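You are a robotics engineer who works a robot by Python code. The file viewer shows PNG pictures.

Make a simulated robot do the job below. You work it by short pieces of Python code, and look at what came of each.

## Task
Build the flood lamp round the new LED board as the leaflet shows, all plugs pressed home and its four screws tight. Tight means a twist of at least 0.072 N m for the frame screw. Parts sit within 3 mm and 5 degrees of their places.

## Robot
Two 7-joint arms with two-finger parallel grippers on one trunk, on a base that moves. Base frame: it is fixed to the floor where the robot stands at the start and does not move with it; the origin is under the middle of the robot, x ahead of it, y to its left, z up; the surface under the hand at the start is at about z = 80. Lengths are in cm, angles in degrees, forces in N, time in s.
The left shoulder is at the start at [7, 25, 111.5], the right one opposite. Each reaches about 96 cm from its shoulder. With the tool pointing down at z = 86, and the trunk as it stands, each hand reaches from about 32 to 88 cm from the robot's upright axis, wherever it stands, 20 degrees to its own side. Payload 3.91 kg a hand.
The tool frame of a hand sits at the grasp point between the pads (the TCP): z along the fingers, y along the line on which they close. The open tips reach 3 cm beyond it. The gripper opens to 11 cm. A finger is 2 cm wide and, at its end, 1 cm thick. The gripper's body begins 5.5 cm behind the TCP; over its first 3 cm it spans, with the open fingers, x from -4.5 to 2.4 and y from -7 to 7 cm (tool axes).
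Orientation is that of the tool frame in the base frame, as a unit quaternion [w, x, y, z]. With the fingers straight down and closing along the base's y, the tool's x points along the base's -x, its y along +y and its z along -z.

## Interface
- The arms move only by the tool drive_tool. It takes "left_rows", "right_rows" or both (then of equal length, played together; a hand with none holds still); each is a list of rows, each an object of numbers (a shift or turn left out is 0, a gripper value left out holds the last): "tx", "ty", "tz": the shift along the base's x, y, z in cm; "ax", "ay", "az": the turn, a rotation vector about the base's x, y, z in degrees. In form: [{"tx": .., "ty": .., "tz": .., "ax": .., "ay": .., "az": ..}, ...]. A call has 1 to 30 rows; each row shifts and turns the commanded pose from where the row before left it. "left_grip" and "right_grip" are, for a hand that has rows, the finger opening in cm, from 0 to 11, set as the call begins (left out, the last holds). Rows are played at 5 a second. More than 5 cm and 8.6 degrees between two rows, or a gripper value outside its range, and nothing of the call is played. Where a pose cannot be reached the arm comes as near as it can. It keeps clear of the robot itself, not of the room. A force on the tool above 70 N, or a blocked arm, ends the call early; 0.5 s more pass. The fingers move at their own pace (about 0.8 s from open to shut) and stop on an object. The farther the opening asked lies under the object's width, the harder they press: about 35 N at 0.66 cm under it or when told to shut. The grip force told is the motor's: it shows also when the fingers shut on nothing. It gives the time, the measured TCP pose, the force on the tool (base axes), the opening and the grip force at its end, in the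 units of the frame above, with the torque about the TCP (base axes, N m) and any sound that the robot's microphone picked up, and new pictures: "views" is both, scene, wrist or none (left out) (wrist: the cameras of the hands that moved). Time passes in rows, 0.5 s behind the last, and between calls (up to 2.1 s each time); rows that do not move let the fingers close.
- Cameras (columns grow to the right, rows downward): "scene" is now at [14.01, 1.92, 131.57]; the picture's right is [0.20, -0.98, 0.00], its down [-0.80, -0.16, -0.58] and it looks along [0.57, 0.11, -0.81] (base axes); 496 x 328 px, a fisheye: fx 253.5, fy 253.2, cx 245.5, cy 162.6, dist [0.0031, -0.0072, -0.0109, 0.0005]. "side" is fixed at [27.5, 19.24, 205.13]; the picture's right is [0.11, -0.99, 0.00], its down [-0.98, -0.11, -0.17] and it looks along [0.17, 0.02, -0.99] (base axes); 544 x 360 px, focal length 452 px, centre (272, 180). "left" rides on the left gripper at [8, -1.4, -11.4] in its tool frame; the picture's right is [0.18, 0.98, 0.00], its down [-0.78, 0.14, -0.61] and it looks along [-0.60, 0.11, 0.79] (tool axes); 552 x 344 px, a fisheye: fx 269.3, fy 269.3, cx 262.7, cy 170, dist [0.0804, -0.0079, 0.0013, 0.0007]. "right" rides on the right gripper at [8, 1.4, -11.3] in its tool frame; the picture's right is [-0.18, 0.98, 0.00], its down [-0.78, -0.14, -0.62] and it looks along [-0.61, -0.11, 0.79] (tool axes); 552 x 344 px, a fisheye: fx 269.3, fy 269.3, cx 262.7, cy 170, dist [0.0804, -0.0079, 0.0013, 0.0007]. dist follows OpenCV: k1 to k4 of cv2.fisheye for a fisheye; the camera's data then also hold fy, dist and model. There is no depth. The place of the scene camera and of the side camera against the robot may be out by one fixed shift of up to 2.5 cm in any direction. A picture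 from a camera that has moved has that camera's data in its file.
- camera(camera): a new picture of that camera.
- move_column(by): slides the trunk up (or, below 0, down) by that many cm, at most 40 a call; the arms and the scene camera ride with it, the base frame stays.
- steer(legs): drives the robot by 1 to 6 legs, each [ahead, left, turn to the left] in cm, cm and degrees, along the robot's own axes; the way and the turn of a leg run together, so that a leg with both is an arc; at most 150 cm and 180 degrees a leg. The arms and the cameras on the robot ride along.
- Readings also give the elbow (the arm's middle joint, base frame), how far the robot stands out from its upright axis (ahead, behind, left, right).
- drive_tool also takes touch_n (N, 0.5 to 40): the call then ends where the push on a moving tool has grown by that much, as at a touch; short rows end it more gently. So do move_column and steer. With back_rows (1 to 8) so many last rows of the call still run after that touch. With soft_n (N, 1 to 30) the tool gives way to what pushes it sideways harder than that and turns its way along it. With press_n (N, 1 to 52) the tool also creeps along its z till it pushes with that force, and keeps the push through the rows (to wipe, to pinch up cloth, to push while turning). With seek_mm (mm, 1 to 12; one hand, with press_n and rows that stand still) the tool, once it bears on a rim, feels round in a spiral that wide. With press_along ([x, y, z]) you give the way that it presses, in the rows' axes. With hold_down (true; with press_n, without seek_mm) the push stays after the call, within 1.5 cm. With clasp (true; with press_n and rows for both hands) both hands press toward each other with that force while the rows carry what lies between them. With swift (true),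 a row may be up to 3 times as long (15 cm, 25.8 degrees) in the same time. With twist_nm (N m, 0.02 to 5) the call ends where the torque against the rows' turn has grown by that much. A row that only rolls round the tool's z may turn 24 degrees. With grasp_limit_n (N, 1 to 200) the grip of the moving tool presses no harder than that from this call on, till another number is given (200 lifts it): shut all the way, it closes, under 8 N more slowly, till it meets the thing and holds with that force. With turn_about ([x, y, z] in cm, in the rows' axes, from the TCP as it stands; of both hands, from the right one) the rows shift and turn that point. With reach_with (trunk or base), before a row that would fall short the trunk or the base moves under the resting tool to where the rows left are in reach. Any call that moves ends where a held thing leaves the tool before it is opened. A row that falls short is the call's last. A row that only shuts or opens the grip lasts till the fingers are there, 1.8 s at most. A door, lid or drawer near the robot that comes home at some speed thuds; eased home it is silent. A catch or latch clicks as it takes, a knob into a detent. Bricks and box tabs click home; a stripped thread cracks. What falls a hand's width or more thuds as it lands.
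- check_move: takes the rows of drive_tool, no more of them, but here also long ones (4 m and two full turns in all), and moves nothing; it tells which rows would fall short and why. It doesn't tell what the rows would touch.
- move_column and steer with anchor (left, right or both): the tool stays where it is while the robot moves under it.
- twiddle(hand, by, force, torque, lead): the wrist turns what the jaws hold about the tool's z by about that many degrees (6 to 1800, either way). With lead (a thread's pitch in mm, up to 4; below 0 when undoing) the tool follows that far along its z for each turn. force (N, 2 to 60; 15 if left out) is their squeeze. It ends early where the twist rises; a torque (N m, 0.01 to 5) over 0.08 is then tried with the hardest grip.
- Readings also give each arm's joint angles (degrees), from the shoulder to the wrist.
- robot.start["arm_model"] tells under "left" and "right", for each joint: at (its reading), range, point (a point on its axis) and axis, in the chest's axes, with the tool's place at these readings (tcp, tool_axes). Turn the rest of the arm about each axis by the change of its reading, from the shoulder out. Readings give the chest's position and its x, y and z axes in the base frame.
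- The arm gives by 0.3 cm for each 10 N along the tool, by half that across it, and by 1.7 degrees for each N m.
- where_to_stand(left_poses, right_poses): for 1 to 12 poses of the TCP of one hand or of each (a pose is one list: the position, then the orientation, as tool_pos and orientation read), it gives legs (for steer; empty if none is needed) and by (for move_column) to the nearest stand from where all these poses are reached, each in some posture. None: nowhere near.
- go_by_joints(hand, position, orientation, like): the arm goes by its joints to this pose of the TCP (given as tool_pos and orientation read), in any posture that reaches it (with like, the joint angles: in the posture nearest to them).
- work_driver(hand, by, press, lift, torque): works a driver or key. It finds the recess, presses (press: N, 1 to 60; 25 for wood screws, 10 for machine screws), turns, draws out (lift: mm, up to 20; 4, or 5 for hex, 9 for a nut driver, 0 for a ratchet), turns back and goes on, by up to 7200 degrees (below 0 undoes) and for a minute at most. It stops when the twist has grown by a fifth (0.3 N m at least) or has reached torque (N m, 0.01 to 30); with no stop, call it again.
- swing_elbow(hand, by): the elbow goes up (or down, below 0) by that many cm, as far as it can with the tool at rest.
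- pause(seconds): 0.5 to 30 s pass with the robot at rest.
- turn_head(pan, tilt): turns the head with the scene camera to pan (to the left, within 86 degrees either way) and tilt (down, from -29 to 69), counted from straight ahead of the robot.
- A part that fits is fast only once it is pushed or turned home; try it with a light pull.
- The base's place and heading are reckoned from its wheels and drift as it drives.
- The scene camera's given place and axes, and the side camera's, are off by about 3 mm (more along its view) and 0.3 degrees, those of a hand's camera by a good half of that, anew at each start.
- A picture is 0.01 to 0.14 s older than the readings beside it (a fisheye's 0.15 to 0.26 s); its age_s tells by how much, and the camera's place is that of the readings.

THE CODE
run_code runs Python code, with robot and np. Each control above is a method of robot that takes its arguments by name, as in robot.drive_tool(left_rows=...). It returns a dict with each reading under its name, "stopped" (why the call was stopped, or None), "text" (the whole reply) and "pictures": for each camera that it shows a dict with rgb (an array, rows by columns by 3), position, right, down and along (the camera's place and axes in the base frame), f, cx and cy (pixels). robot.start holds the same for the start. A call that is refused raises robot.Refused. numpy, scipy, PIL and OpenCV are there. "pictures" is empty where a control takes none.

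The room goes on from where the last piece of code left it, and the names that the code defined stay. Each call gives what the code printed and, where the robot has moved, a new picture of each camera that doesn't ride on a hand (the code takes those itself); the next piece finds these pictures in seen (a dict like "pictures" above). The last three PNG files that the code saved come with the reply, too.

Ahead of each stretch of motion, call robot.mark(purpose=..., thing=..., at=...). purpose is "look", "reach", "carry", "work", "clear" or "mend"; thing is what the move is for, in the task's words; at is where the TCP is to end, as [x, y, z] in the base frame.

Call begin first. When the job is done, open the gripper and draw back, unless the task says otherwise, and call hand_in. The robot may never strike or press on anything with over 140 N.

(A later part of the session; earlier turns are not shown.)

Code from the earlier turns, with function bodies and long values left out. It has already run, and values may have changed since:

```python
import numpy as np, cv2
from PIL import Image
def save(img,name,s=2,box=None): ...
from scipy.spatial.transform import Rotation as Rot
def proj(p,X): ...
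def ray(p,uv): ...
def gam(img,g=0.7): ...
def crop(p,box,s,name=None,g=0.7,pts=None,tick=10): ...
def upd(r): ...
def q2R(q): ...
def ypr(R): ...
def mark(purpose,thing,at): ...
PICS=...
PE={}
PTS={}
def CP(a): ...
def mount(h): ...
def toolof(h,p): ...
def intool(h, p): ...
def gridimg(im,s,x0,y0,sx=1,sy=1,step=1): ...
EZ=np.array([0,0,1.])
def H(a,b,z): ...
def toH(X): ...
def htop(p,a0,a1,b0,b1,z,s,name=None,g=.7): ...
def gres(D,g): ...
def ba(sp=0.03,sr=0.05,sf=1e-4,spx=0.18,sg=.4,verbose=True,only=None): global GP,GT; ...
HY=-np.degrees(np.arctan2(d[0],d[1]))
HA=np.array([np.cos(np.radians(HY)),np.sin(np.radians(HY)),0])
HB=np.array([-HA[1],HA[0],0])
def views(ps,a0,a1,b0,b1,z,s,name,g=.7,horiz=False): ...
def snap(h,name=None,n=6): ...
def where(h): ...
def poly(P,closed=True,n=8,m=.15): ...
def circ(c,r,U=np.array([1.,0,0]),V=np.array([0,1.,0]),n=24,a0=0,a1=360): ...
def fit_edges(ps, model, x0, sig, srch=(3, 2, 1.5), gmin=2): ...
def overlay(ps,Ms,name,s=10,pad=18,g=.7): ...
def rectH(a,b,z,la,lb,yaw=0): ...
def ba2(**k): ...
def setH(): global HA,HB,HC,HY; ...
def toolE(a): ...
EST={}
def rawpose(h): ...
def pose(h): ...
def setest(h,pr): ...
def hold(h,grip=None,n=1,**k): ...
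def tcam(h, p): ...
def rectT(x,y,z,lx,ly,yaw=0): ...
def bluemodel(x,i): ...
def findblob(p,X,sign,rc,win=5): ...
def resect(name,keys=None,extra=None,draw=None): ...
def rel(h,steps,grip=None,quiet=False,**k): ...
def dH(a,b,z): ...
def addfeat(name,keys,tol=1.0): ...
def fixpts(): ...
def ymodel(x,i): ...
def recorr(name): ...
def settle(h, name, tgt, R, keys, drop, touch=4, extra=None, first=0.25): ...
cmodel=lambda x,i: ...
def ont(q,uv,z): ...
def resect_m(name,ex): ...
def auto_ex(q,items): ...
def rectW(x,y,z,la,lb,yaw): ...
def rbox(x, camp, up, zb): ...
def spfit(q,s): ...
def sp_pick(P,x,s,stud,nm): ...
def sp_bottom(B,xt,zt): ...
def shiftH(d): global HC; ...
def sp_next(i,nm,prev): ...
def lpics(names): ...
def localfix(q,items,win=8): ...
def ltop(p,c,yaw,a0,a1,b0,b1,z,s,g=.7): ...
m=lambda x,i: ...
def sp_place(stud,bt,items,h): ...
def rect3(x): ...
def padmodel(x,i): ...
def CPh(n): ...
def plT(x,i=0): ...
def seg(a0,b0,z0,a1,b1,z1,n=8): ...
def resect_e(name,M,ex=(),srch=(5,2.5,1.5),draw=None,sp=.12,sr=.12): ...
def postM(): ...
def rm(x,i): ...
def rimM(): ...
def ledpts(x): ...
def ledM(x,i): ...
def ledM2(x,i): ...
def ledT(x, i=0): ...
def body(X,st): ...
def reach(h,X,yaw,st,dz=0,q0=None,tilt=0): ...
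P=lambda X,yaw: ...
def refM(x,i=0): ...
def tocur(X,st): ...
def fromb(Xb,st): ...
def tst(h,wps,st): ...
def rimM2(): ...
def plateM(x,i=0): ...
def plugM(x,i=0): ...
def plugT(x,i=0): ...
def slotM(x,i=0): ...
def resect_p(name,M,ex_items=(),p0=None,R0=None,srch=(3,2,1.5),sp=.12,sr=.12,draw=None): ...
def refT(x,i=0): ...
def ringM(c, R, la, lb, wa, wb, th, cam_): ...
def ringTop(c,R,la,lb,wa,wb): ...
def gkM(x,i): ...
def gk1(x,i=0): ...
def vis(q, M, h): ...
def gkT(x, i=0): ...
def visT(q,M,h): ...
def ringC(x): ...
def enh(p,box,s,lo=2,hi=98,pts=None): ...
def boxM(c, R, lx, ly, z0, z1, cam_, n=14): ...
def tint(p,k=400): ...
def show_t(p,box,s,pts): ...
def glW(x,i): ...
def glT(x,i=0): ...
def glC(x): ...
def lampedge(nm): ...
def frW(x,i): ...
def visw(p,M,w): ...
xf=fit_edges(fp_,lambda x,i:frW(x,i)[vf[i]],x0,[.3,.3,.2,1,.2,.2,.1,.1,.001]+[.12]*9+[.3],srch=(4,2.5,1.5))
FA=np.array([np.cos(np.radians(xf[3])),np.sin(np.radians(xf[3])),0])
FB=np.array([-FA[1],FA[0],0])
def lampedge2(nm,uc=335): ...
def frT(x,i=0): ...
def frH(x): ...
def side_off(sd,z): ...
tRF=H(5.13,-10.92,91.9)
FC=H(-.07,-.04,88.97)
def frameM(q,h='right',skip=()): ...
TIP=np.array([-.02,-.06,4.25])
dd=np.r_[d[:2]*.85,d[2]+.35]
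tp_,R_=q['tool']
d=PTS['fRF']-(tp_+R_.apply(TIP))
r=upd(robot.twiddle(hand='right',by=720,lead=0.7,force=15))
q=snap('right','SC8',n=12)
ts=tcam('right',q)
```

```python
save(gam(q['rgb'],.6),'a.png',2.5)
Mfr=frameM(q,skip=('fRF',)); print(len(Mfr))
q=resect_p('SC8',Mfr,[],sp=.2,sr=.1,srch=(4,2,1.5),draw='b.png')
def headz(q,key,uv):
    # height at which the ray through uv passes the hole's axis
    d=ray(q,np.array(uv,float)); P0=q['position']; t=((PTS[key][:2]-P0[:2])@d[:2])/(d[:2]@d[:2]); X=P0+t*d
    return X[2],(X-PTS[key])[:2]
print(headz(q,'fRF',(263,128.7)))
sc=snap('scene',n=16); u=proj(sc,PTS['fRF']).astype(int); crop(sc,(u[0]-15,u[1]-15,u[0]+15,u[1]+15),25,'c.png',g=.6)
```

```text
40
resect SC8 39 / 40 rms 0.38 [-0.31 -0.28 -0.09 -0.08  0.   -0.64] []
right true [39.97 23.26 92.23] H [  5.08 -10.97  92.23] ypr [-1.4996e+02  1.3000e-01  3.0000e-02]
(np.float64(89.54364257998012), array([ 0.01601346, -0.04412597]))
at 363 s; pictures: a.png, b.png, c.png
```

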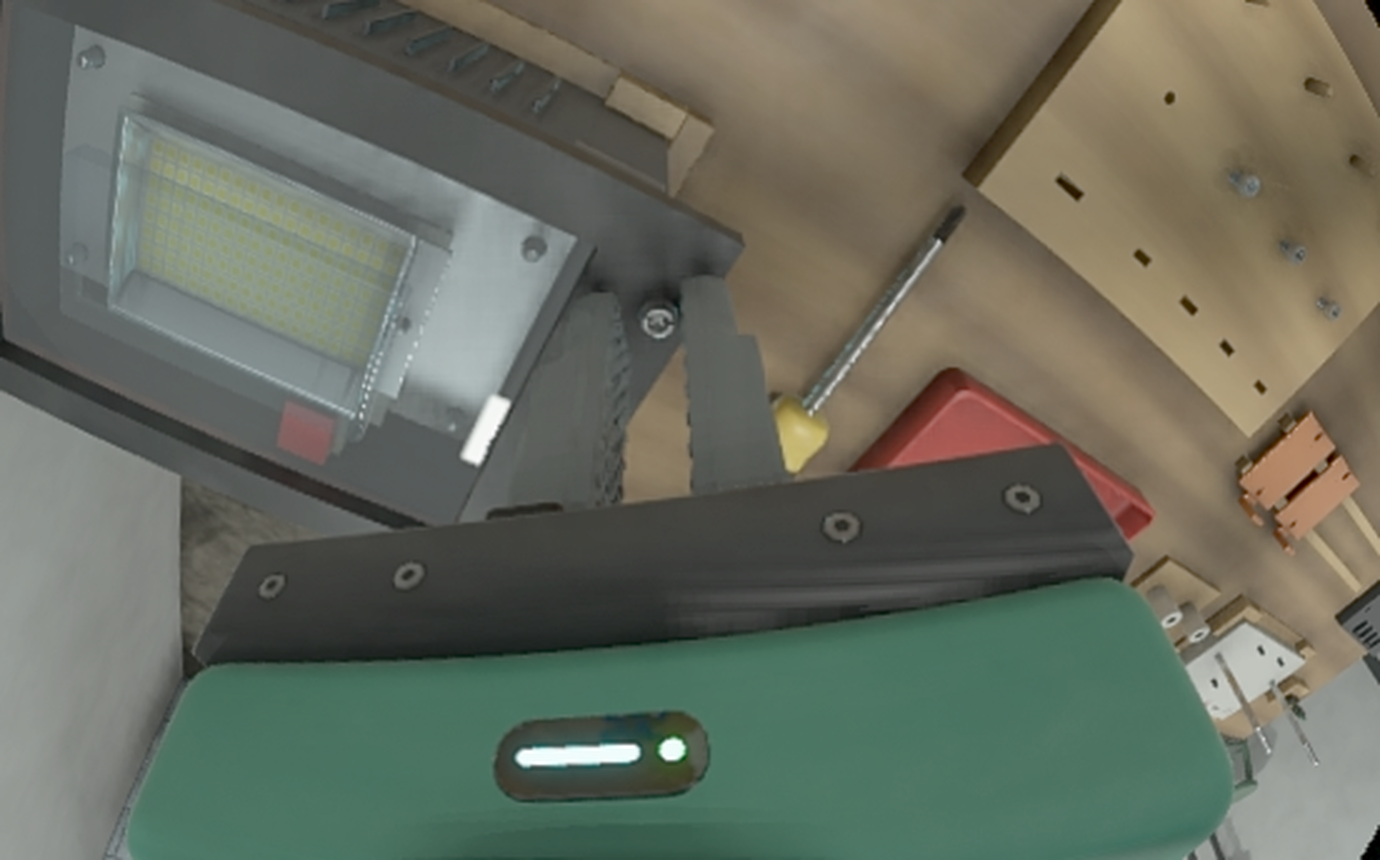

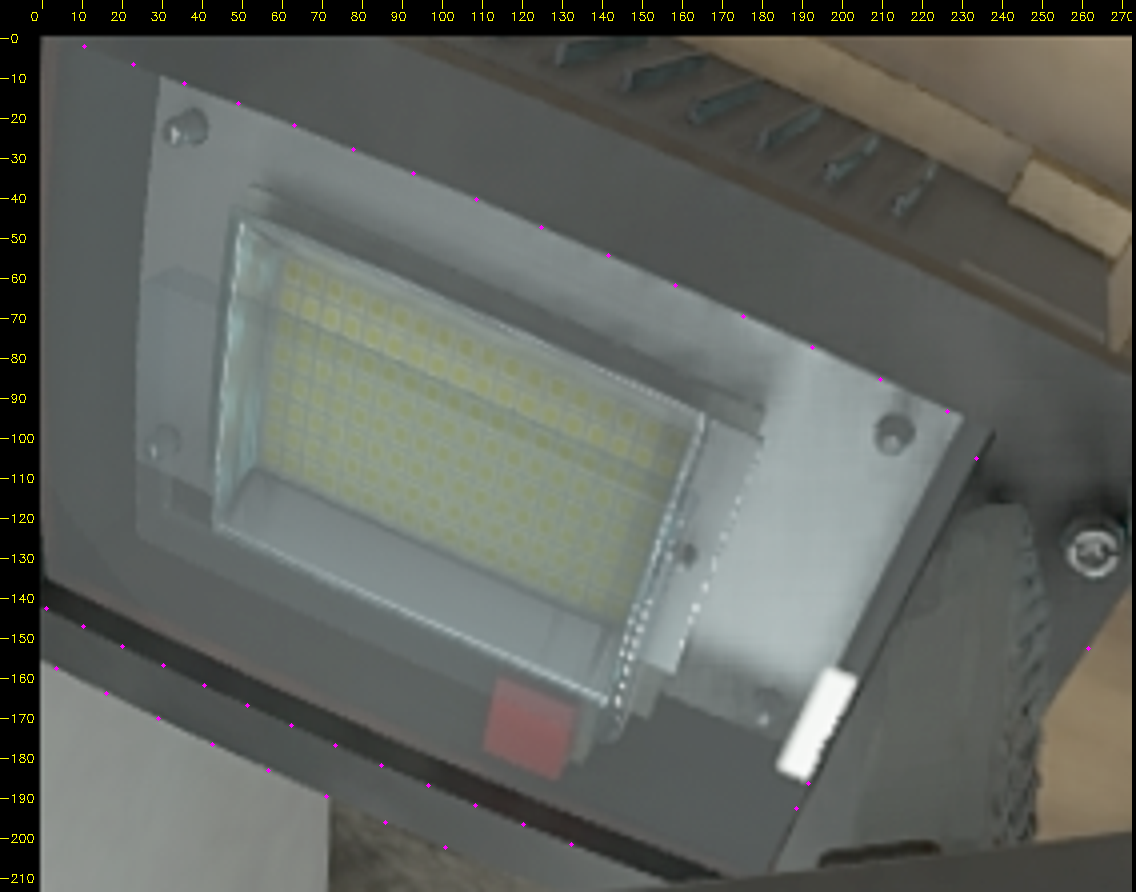

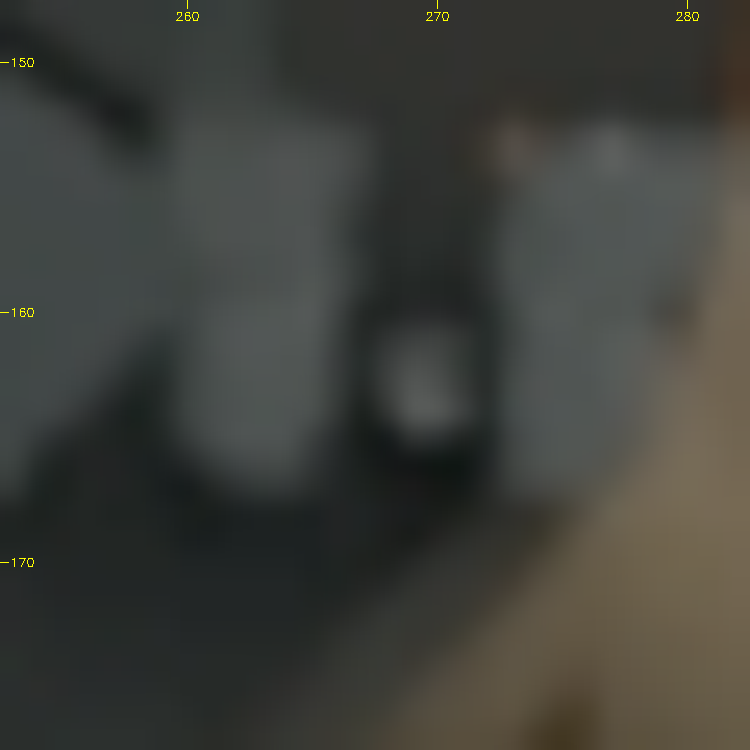

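```python
EST.pop('right',None)
r=upd(robot.twiddle(hand='right',by=1800,lead=0.8,force=15,torque=0.12)); print('\n'.join(l for l in r['text'].split('\n') if not l.startswith('left'))); print(r['stopped'])
q=snap('right','SC9',n=12); ts=tcam('right',q)
crop(q,(215,80,315,170),10,'a.png',g=.6,pts=proj(ts,circ(np.array([0,-.07,2.56]),.4,n=16)[:,:3]))
q=resect_p('SC9',frameM(q,skip=('fRF',)),[],sp=.2,sr=.2,srch=(4,2,1.5),draw='b.png')
```

```text
clock: 441.6
right_tool_pos: [40.14, 23.27, 91.97]
right_orientation: [-0.002, 0.993, 0.121, -0.004]
right_wrist_force: [-0.3, 0.0, 0.1]
right_mean force: [-0.15, 0.47, -0.17]
right_moment: [0.02, 0.03, 0.0]
right_grip_width: 1.48
right_grasp_force: 0.1
right_joint angles: [78.0, 15.6, -78.0, 113.6, -97.2, 102.0, 105.0]
right_elbow: [55.49, -9.84, 103.45]
trunk travel left (down, up): [-55.0, 39.0]
robot x, y, heading: [0.66, 3.81, 22.9]
stands out: [78.7, 29.0, 55.4, 40.5]
chest position: [1.23, 4.13, 111.2]
chest axes: [[0.9211, 0.3894, -0.0045], [-0.3894, 0.9211, -0.001], [0.0037, 0.0027, 1.0]]
head pan, tilt: [11.3, 54.1]
fingers rolled: 868.0
strokes: 10
None
resect SC9 56 / 57 rms 0.24 [-0.3  -0.24 -0.05 -0.17 -0.13 -0.74] []
right true [39.89 23.12 92.01] H [  5.02 -11.12  92.01] ypr [-166.83    0.48   -0.23]
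at 442 s; pictures: scene, side, a.png, b.png
```

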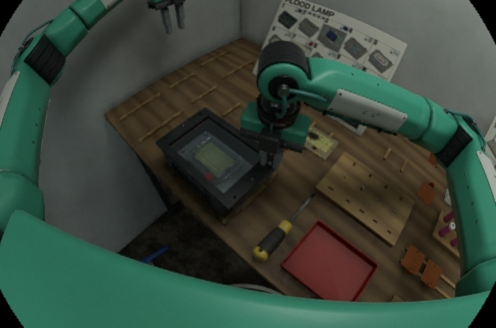

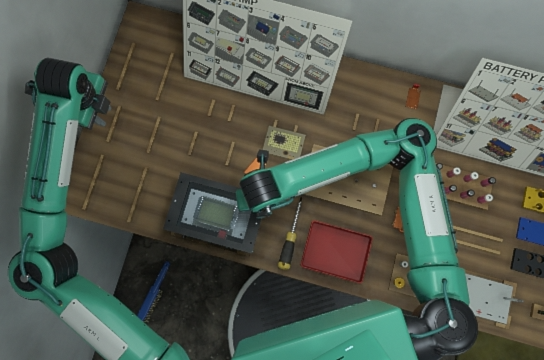

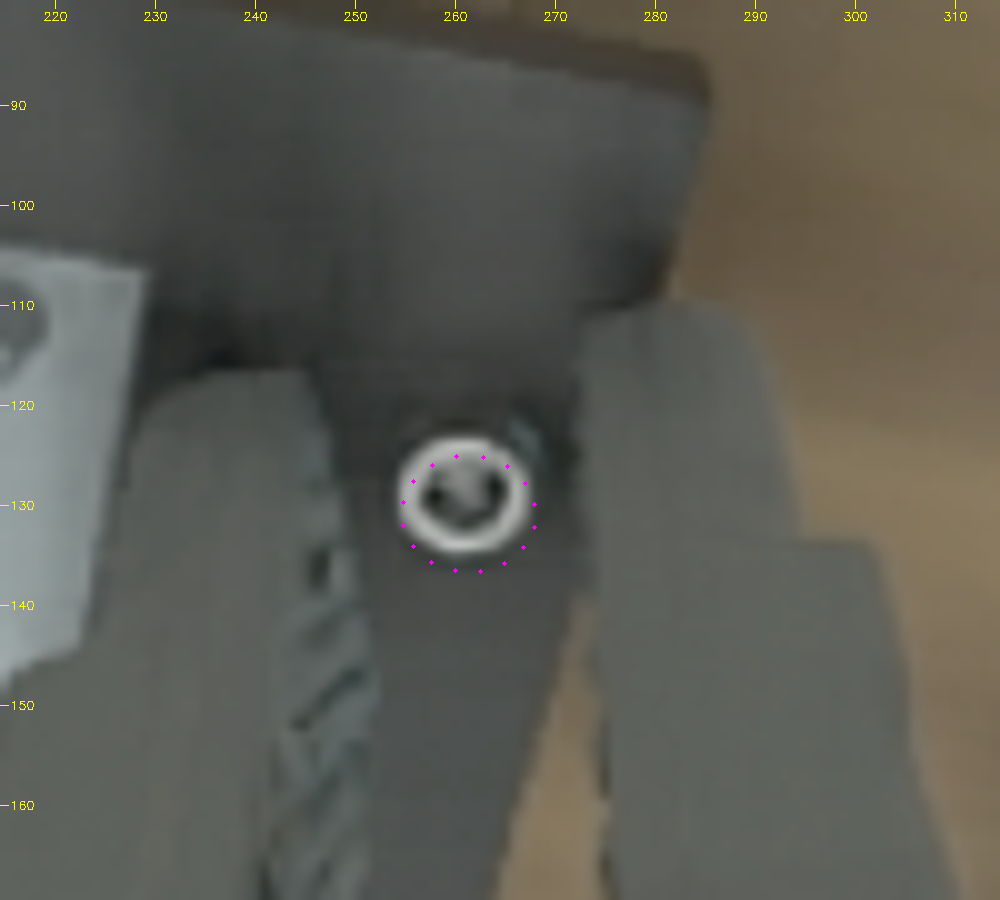

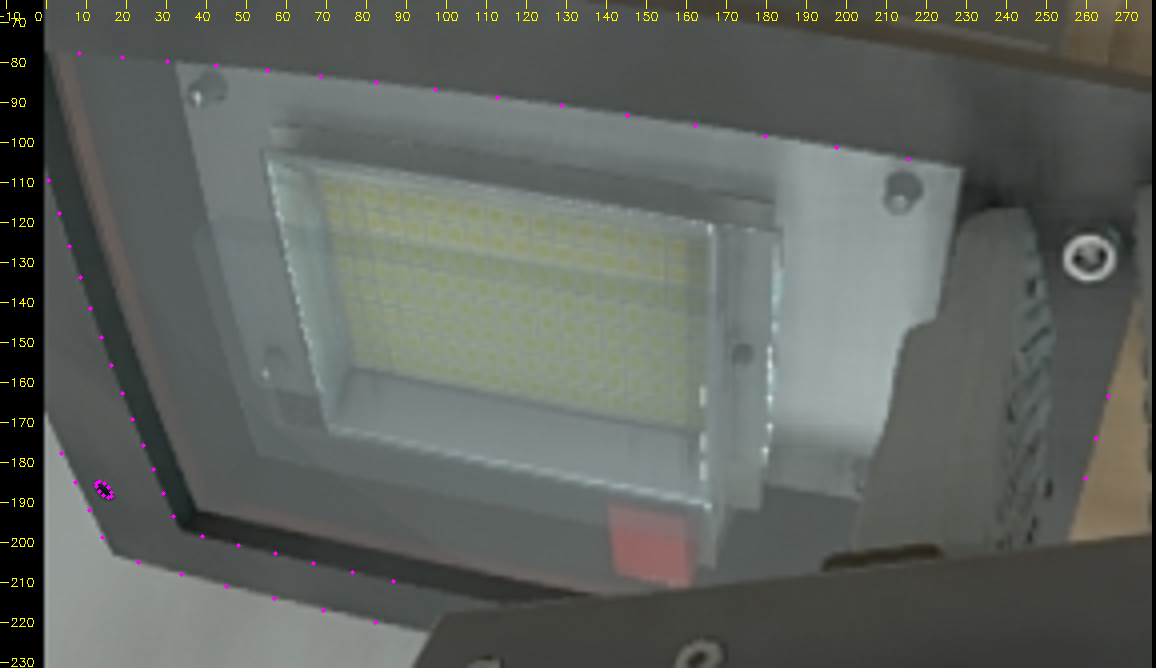

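```python
print({k:v for k,v in r.items() if k not in('text','pictures') and not k.startswith('left')})
print(headz(q,'fRF',(261,128.8)))
sd=snap('side',n=16); print(side_off(sd,88.97))
crop(sd,(160,168,272,256),12,'a.png',g=.6)
sc=snap('scene',n=16); u=proj(sc,PTS['fRF']).astype(int); crop(sc,(u[0]-15,u[1]-15,u[0]+15,u[1]+15),25,'b.png',g=.6)
```

```text
{'stopped': None, 'clock': 441.6, 'right_tool_pos': [40.14, 23.27, 91.97], 'right_orientation': [-0.002, 0.993, 0.121, -0.004], 'right_wrist_force': [-0.3, 0.0, 0.1], 'right_mean force': [-0.15, 0.47, -0.17], 'right_moment': [0.02, 0.03, 0.0], 'right_grip_width': 1.48, 'right_grasp_force': 0.1, 'right_joint angles': [78.0, 15.6, -78.0, 113.6, -97.2, 102.0, 105.0], 'right_elbow': [55.49, -9.84, 103.45], 'trunk travel left (down, up)': [-55.0, 39.0], 'robot x, y, heading': [0.66, 3.81, 22.9], 'stands out': [78.7, 29.0, 55.4, 40.5], 'chest position': [1.23, 4.13, 111.2], 'chest axes': [[0.9211, 0.3894, -0.0045], [-0.3894, 0.9211, -0.001], [0.0037, 0.0027, 1.0]], 'head pan, tilt': [11.3, 54.1], 'fingers rolled': 868.0, 'strokes': 10}
(np.float64(89.4940221145045), array([ 0.0025221 , -0.07714142]))
{'holeLN': array([0.01, 0.03]), 'holeRN': array([0.18, 0.02]), 'holeRF': array([0.41, 0.32]), 'holeLF': array([-0.  , -0.02])}
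at 442 s; pictures: a.png, b.png
```

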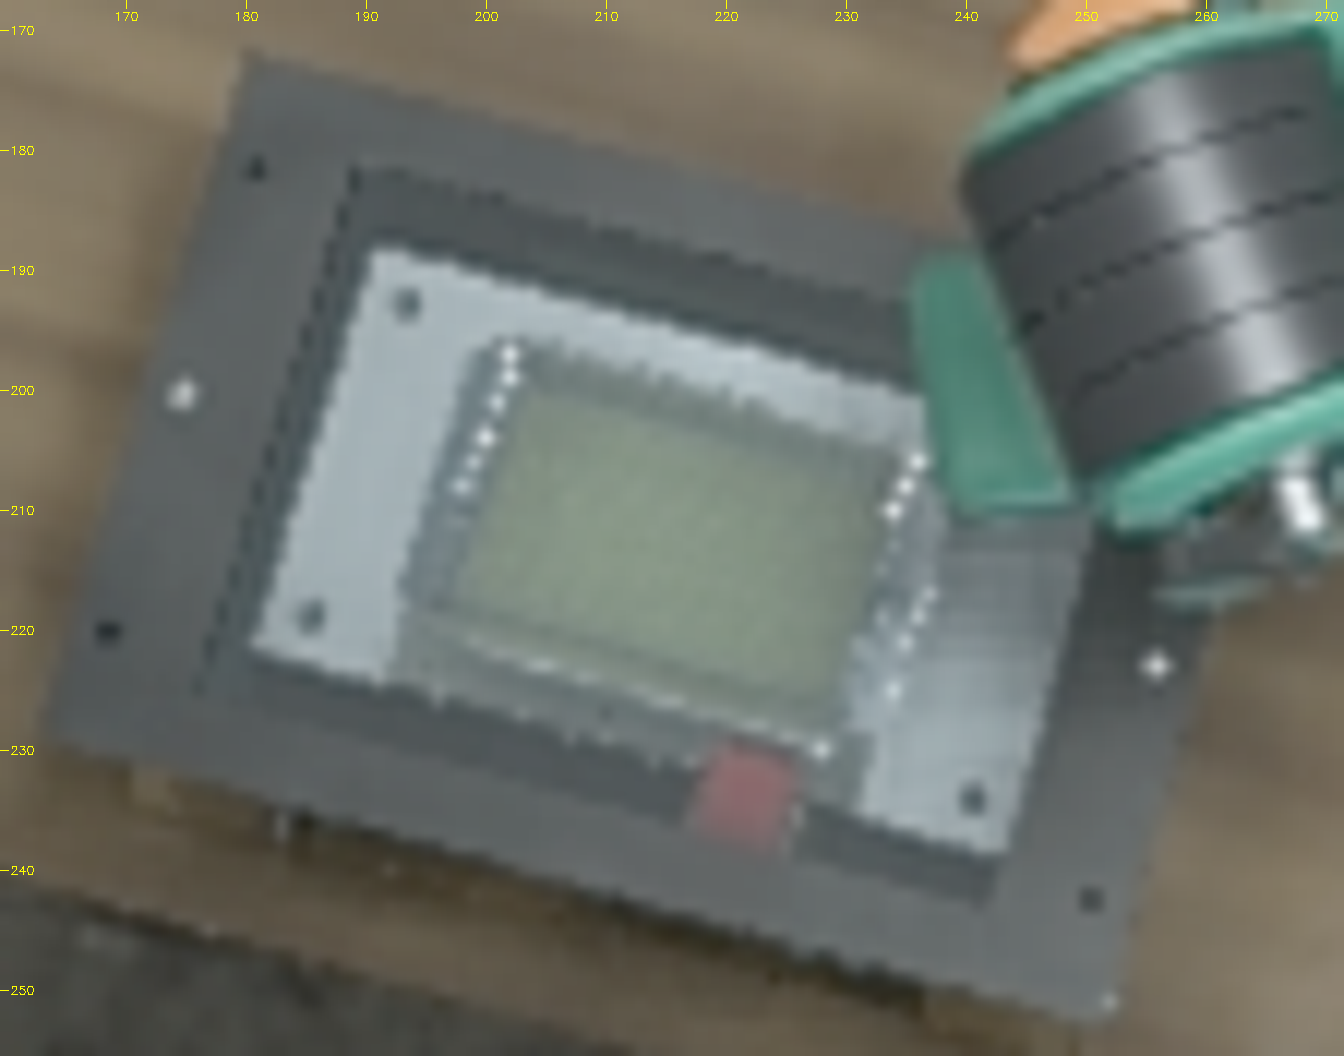

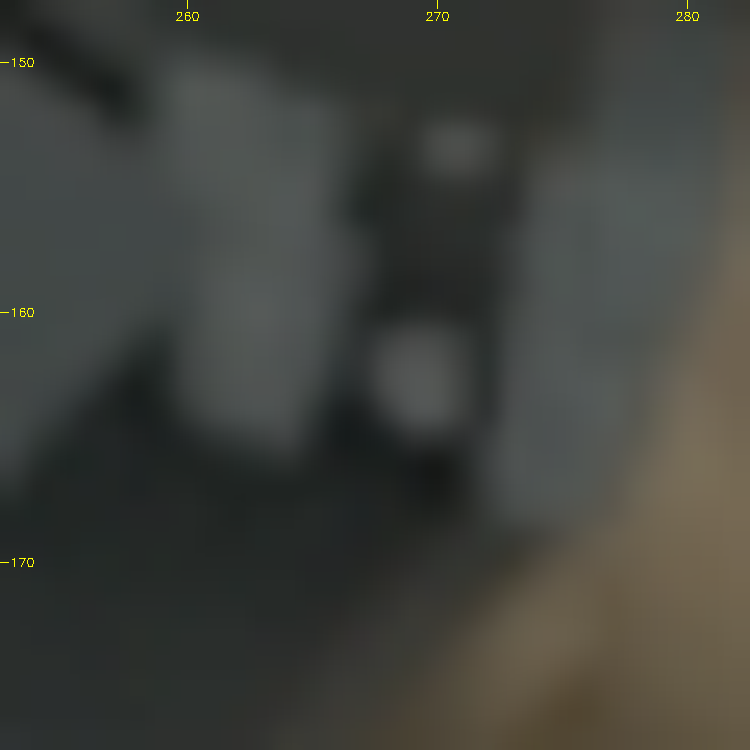

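```python
EST.pop('right',None)
def tw(by=1800,lead=.7,force=15,torque=.12,name=None):
    r=upd(robot.twiddle(hand='right',by=by,lead=lead,force=force,torque=torque))
    skip=('left','trunk','robot x','stands','chest','head','right_orientation')
    print(' | '.join(l for l in r['text'].split('\n') if not l.startswith(skip)),'| stopped:',r['stopped'],ypr(q2R(r['right_orientation'])))
    return r
r=tw(lead=.8)
q=snap('right','SC10',n=12); ts=tcam('right',q)
crop(q,(215,80,315,170),10,'a.png',g=.6,pts=proj(ts,circ(np.array([0,-.07,2.56]),.4,n=16)[:,:3]))
q=resect_p('SC10',frameM(q,skip=('fRF',)),[],sp=.3,sr=.4,srch=(5,2,1.5),draw='b.png')
```

```text
clock: 514.6 | right_tool_pos: [40.11, 23.11, 91.99] | right_wrist_force: [-0.1, -0.5, -0.5] | right_mean force: [-0.58, 0.17, -0.49] | right_moment: [0.0, -0.01, -0.02] | right_grip_width: 1.56 | right_grasp_force: 0.0 | right_joint angles: [83.1, 16.3, -83.2, 113.6, -94.3, 96.9, -41.2] | right_elbow: [56.15, -9.88, 106.71] | fingers rolled: 743.0 | strokes: 9 | stopped: None [-19.23  -0.11  -0.02]
resect SC10 33 / 51 rms 0.44 [ 0.12  0.41  0.12 -1.23  0.32 -0.57] []
right true [40.33 23.35 92.24] H [  5.42 -10.83  92.24] ypr [-19.64  -0.18  -1.35]
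at 515 s; pictures: scene, side, a.png, b.png
```

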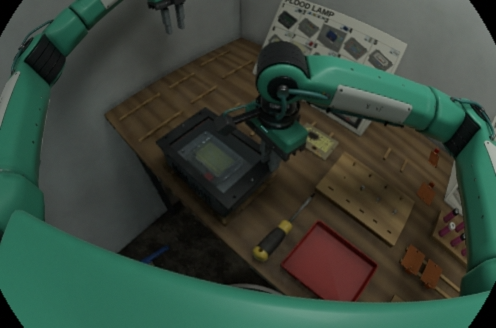

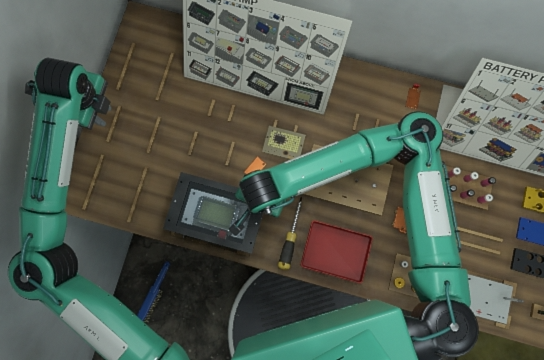

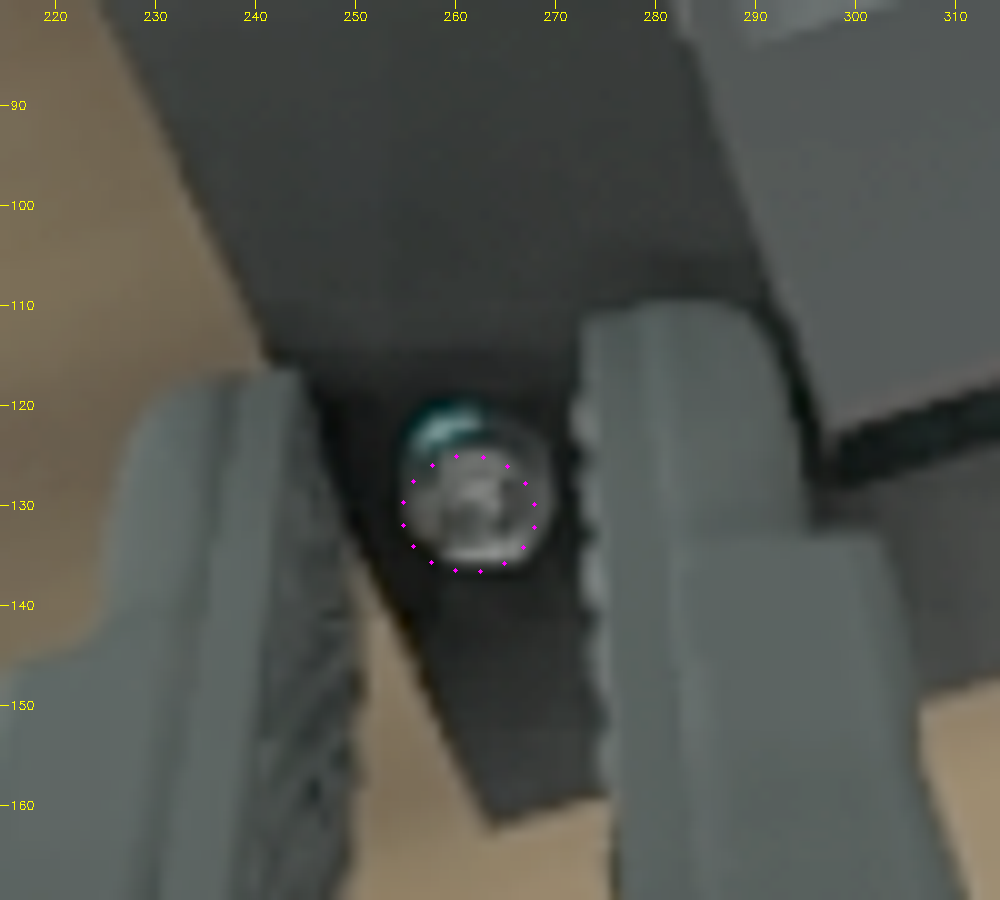

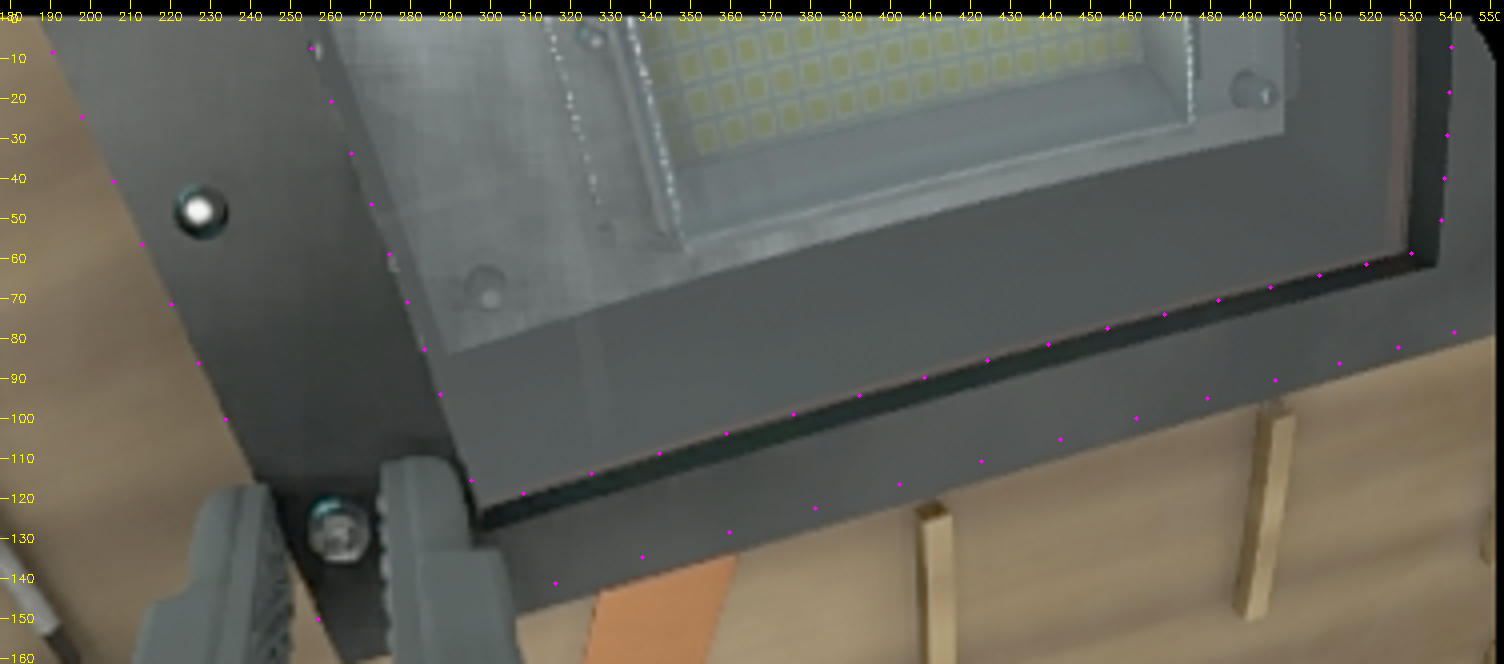

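```python
def setF(da,db,dy):
    global FC,FY,FA,FB
    FC=H(da,db,88.97); FY=HY+dy; FA=np.array([np.cos(np.radians(FY)),np.sin(np.radians(FY)),0]); FB=np.array([-FA[1],FA[0],0])
    for k,(a,b) in dict(fRF=(5.2,-10.88),fRN=(-5.2,-10.88),fLN=(-5.2,10.88),fLF=(5.2,10.88),fpR=(0,-10.87),fpL=(0,10.87)).items(): PTS[k]=FC+a*FA+b*FB
setF(.09,.01,.5)
def frameM(q,h='right',skip=()):
    R=Rot.from_euler('z',FY,degrees=True)
    M=ringTop(FC,R,xf[4],xf[5],xf[6],xf[7]); Ms=ringM(FC,R,xf[4],xf[5],xf[6],xf[7],.8,q['position'])
    cl=R.inv().apply(q['position']-FC); out=[]; i=0
    for ax,L,w in((0,xf[4],xf[6]),(1,xf[5],xf[7])):
        for s in(1,-1):
            for inner in(0,1):
                v=s*(L/2-inner*w); f=(cl[ax]-v)*s*(-1 if inner else 1)
                if f<0: out.append(poly([M[i,:3],M[i+15,:3]],False,n=30,m=0))
                elif inner and f>5: out.append(M[i:i+16]); out.append(Ms[i:i+16])
                i+=16
    M=np.concatenate(out+[circ(PTS[k],.26,n=10) for k in('fRF','fRN','fLN','fLF') if k not in skip])
    return M[vis(q,M,h)]
def rs(nm,skip,draw=None,p0=None):
    PE.pop(nm,None); q=CP(nm); q['tool']=toolof('right',PICS[nm][0])
    q=resect_p(nm,frameM(q,skip=skip),[],p0=p0,sp=.2,sr=.15,srch=(2.5,1.5,1.2),draw=draw); return q
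for nm,uv in(('SC8',(263,128.7)),('SC9',(261,128.8)),('SC10',(262.3,129.8))):
    q=rs(nm,('fRF',),draw=nm+'.png',p0=np.r_[PTS['fRF'][:2],toolof('right',PICS[nm][0])[0][2]]); print(headz(q,'fRF',uv))
EST.pop('right',None)
```

```text
resect SC8 73 / 75 rms 0.19 [-0.08 -0.17 -0.09 -0.07 -0.01 -0.25] []
right true [40.22 23.32 92.23] H [  5.32 -10.87  92.23] ypr [-1.4957e+02  1.2000e-01  3.0000e-02]
(np.float64(89.56945529627434), array([ 0.01378048, -0.03719933]))
resect SC9 105 / 106 rms 0.2 [-0.04 -0.14 -0.09 -0.12 -0.05 -0.3 ] []
right true [40.14 23.17 91.97] H [  5.26 -11.03  91.97] ypr [-166.38    0.54   -0.3 ]
(np.float64(89.49908447581983), array([ 0.0029507, -0.0761572]))
resect SC10 77 / 82 rms 0.25 [-0.16  0.16  0.01 -0.28 -0.04  0.12] []
right true [40.17 23.36 92.11] H [  5.26 -10.84  92.11] ypr [-18.94  -0.16  -0.32]
(np.float64(89.21871980323279), array([-0.04436816, -0.07665055]))
at 515 s; pictures: SC8.png, SC9.png, SC10.png
```

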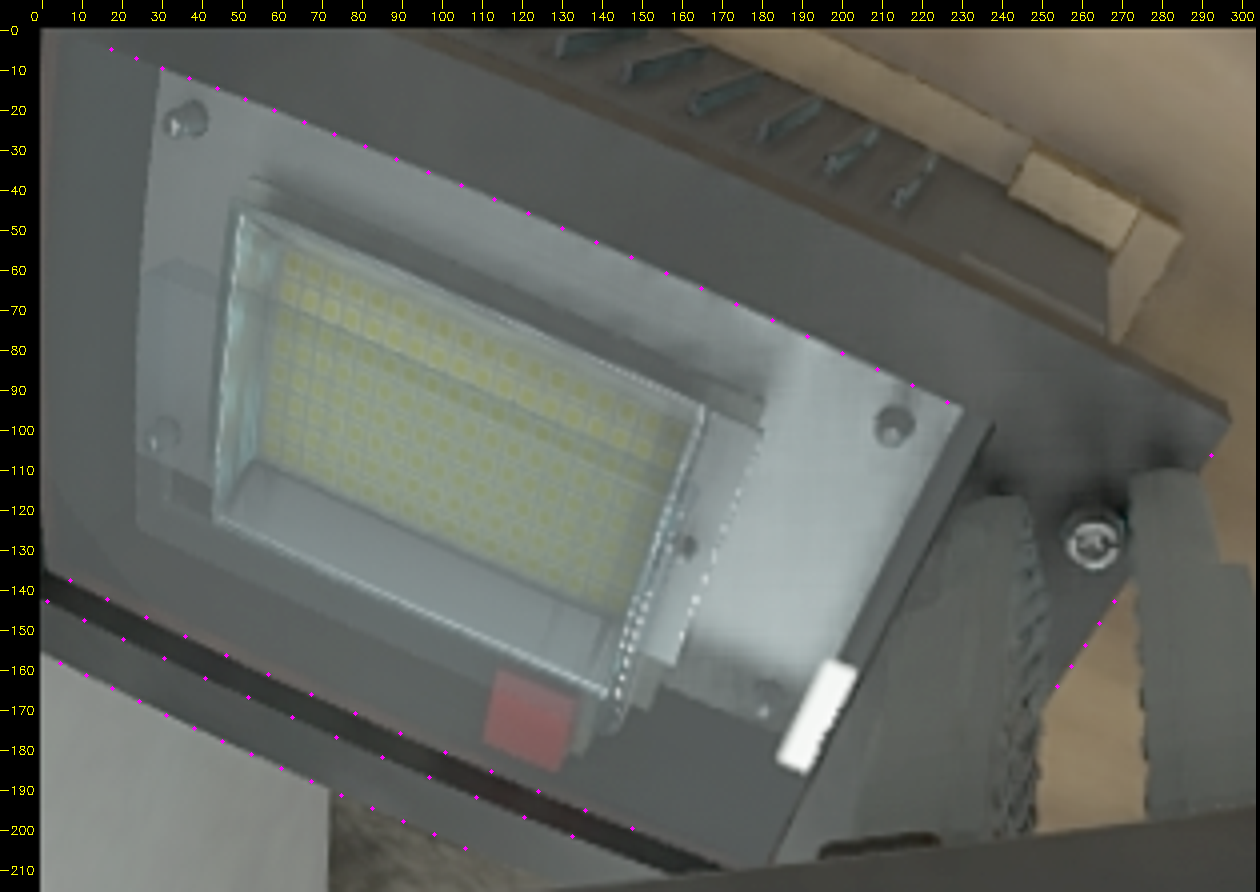

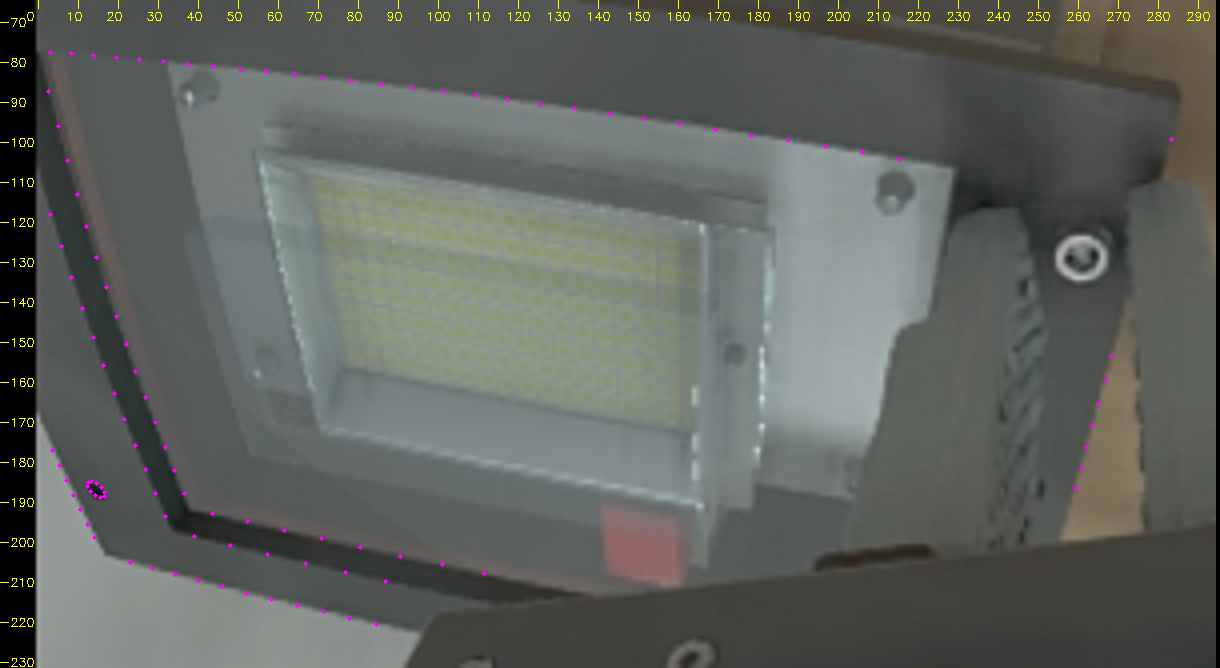

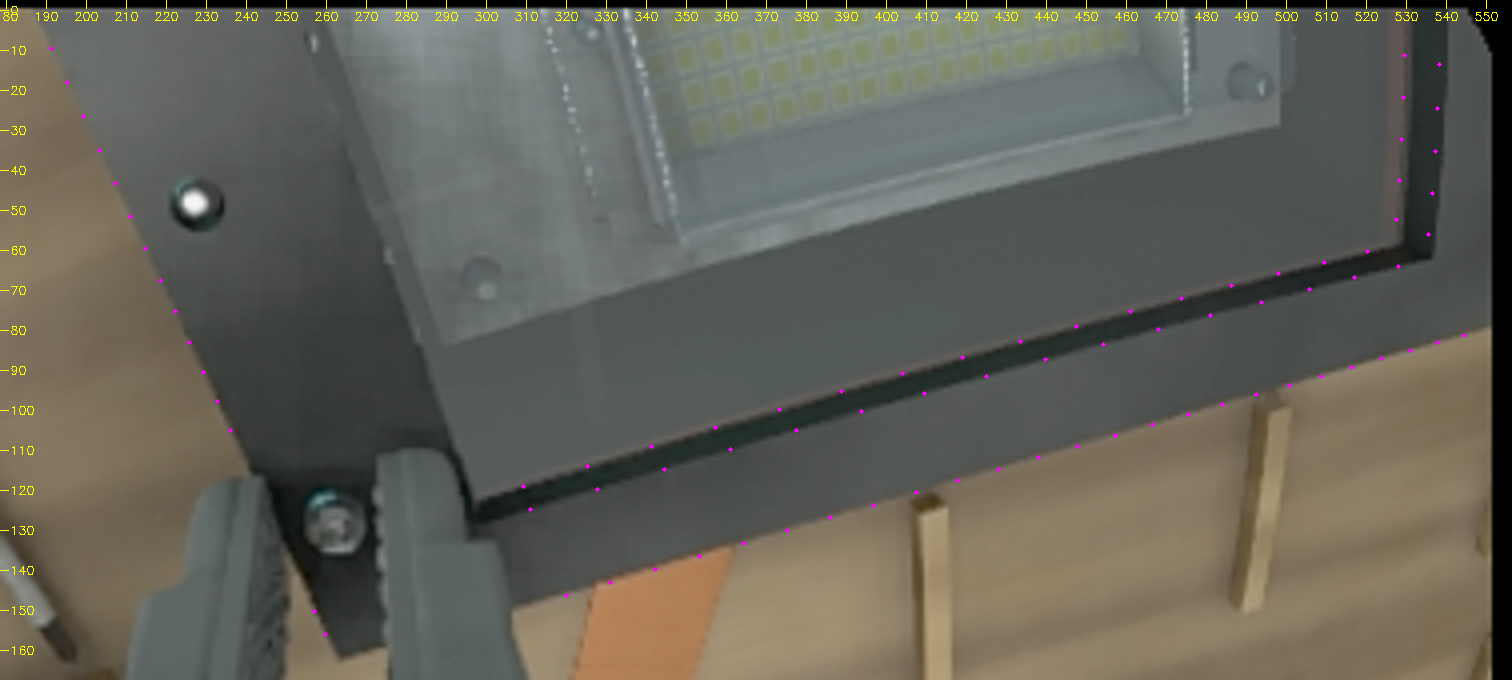

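```python
r=rel('right',[(0,0,-.12)]*4,touch_n=3)
qa=snap('right','SC11',n=12)
r=hold('right',0,n=2)
qb=snap('right','SC12',n=12)
r=rel('right',[(0,0,0,0,0,-8)]*12+[(0,0,0)]*3,twist_nm=.12); print(r['text'].split('head pan')[1])
qc=snap('right','SC13',n=12)
Image.fromarray(np.concatenate([crop(p,(243,108,281,146),15,g=.6) for p in(qa,qb,qc)],1)).save('a.png')
```

```text
right [40.28, 23.18, 91.91] ypr [-19.23  -0.11  -0.02] F [-1.0, 0.1, -0.8] M [0.0, 0.03, 0.02] w 1.56 g 0.0 J [83.0, 16.4, -83.3, 113.6, -94.4, 96.8, -41.3] elb [56.43, -9.87, 106.61]
 t 515.7 stopped stopped in row 3 (right hand): the force on the tool changed by as much as was asked; the commanded pose now lies on the row's line, as far along as the tool got ["right joints allow a turn about the tool's z of: [210.0, -130.0]", "stopped in row 3 (right hand): the force on the tool changed by as much as was asked; the commanded pose now lies on the row's line, as far along as the tool got"]
right [40.26, 23.22, 91.92] ypr [-19.    -0.17  -0.38] F [0.5, -1.1, 0.8] M [-0.04, -0.04, -0.02] w 0.76 g 34.9 J [83.0, 16.2, -83.3, 113.5, -94.3, 96.9, -41.3] elb [56.18, -9.86, 106.95]
 t 516.9 stopped None ["right joints allow a turn about the tool's z of: [210.0, -130.0]"]
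right [40.22, 23.3, 92.0] ypr [-1.1516e+02 -1.0000e-01  6.0000e-02] F [2.2, -1.2, 3.3] M [-0.01, -0.08, 0.01] w 0.72 g 34.9 J [80.5, 15.9, -80.7, 113.7, -96.3, 99.6, 54.8] elb [55.95, -10.05, 105.2]
 t 521.6 stopped None ["right joints allow a turn about the tool's z of: [120.0, -220.0]"]
, tilt: [11.3, 54.1]
at 522 s; pictures: scene, side, a.png
```

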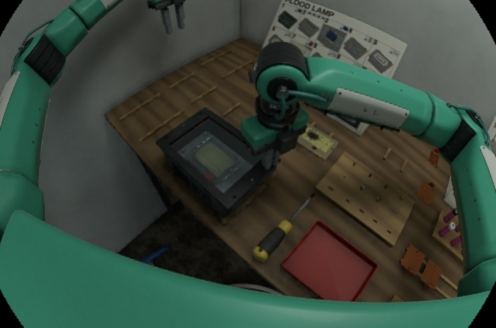

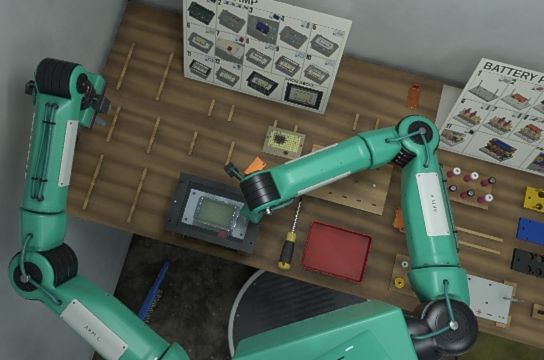

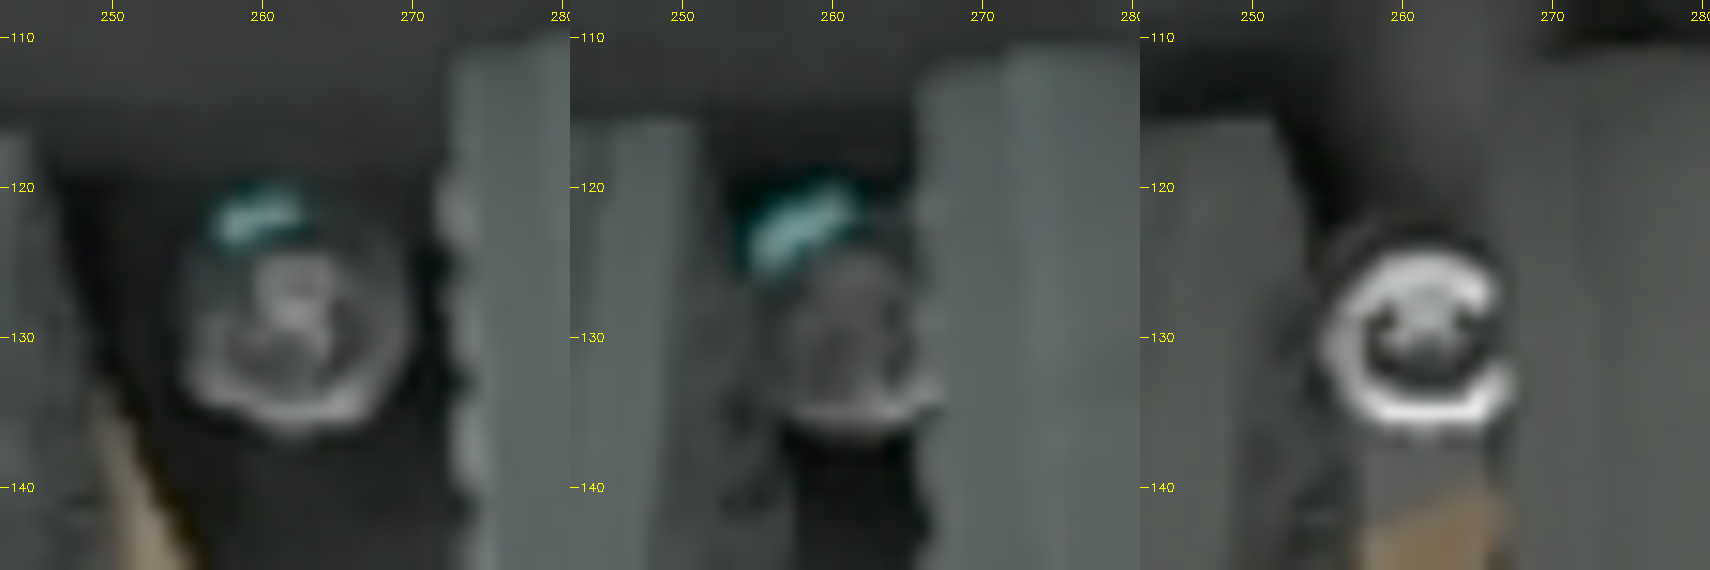

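```python
r=rel('right',[(0,0,0,0,0,-12)]*8+[(0,0,0)]*3,twist_nm=.12); print(r.get('right_mean force'))
qa=snap('right','SC14',n=12)
if not r['stopped']:
    r=rel('right',[(0,0,.1)]*4+[(0,0,0)]*3,touch_n=6); print(r.get('right_mean force'))
qb=snap('right','SC15',n=12)
Image.fromarray(np.concatenate([crop(p,(238,103,286,151),15,g=.6) for p in(qa,qb)],1)).save('a.png')
```

```text
right [40.14, 23.32, 91.94] ypr [148.31  -0.35   0.38] F [-2.1, -0.9, 3.6] M [-0.09, 0.04, -0.01] w 0.73 g 34.7 J [80.4, 15.5, -81.0, 113.3, -96.1, 100.0, 151.0] elb [55.76, -9.79, 105.13]
 t 525.1 stopped None ["right joints allow a turn about the tool's z of: [20.0, -320.0]"]
[-1.4, -1.05, 3.03]
right [40.14, 23.32, 91.94] ypr [148.68  -0.42   0.24] F [-2.0, 0.6, -1.4] M [-0.04, 0.05, 0.02] w 0.72 g 34.8 J [80.4, 15.6, -80.9, 113.5, -96.2, 100.0, 150.9] elb [56.32, -9.66, 105.3]
 t 526.5 stopped stopped in row 4 (right hand): the force on the tool changed by as much as was asked; the commanded pose now lies on the row's line, as far along as the tool got ["right joints allow a turn about the tool's z of: [20.0, -320.0]", "stopped in row 4 (right hand): the force on the tool changed by as much as was asked; the commanded pose now lies on the row's line, as far along as the tool got"]
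None
at 526 s; pictures: scene, side, a.png
```

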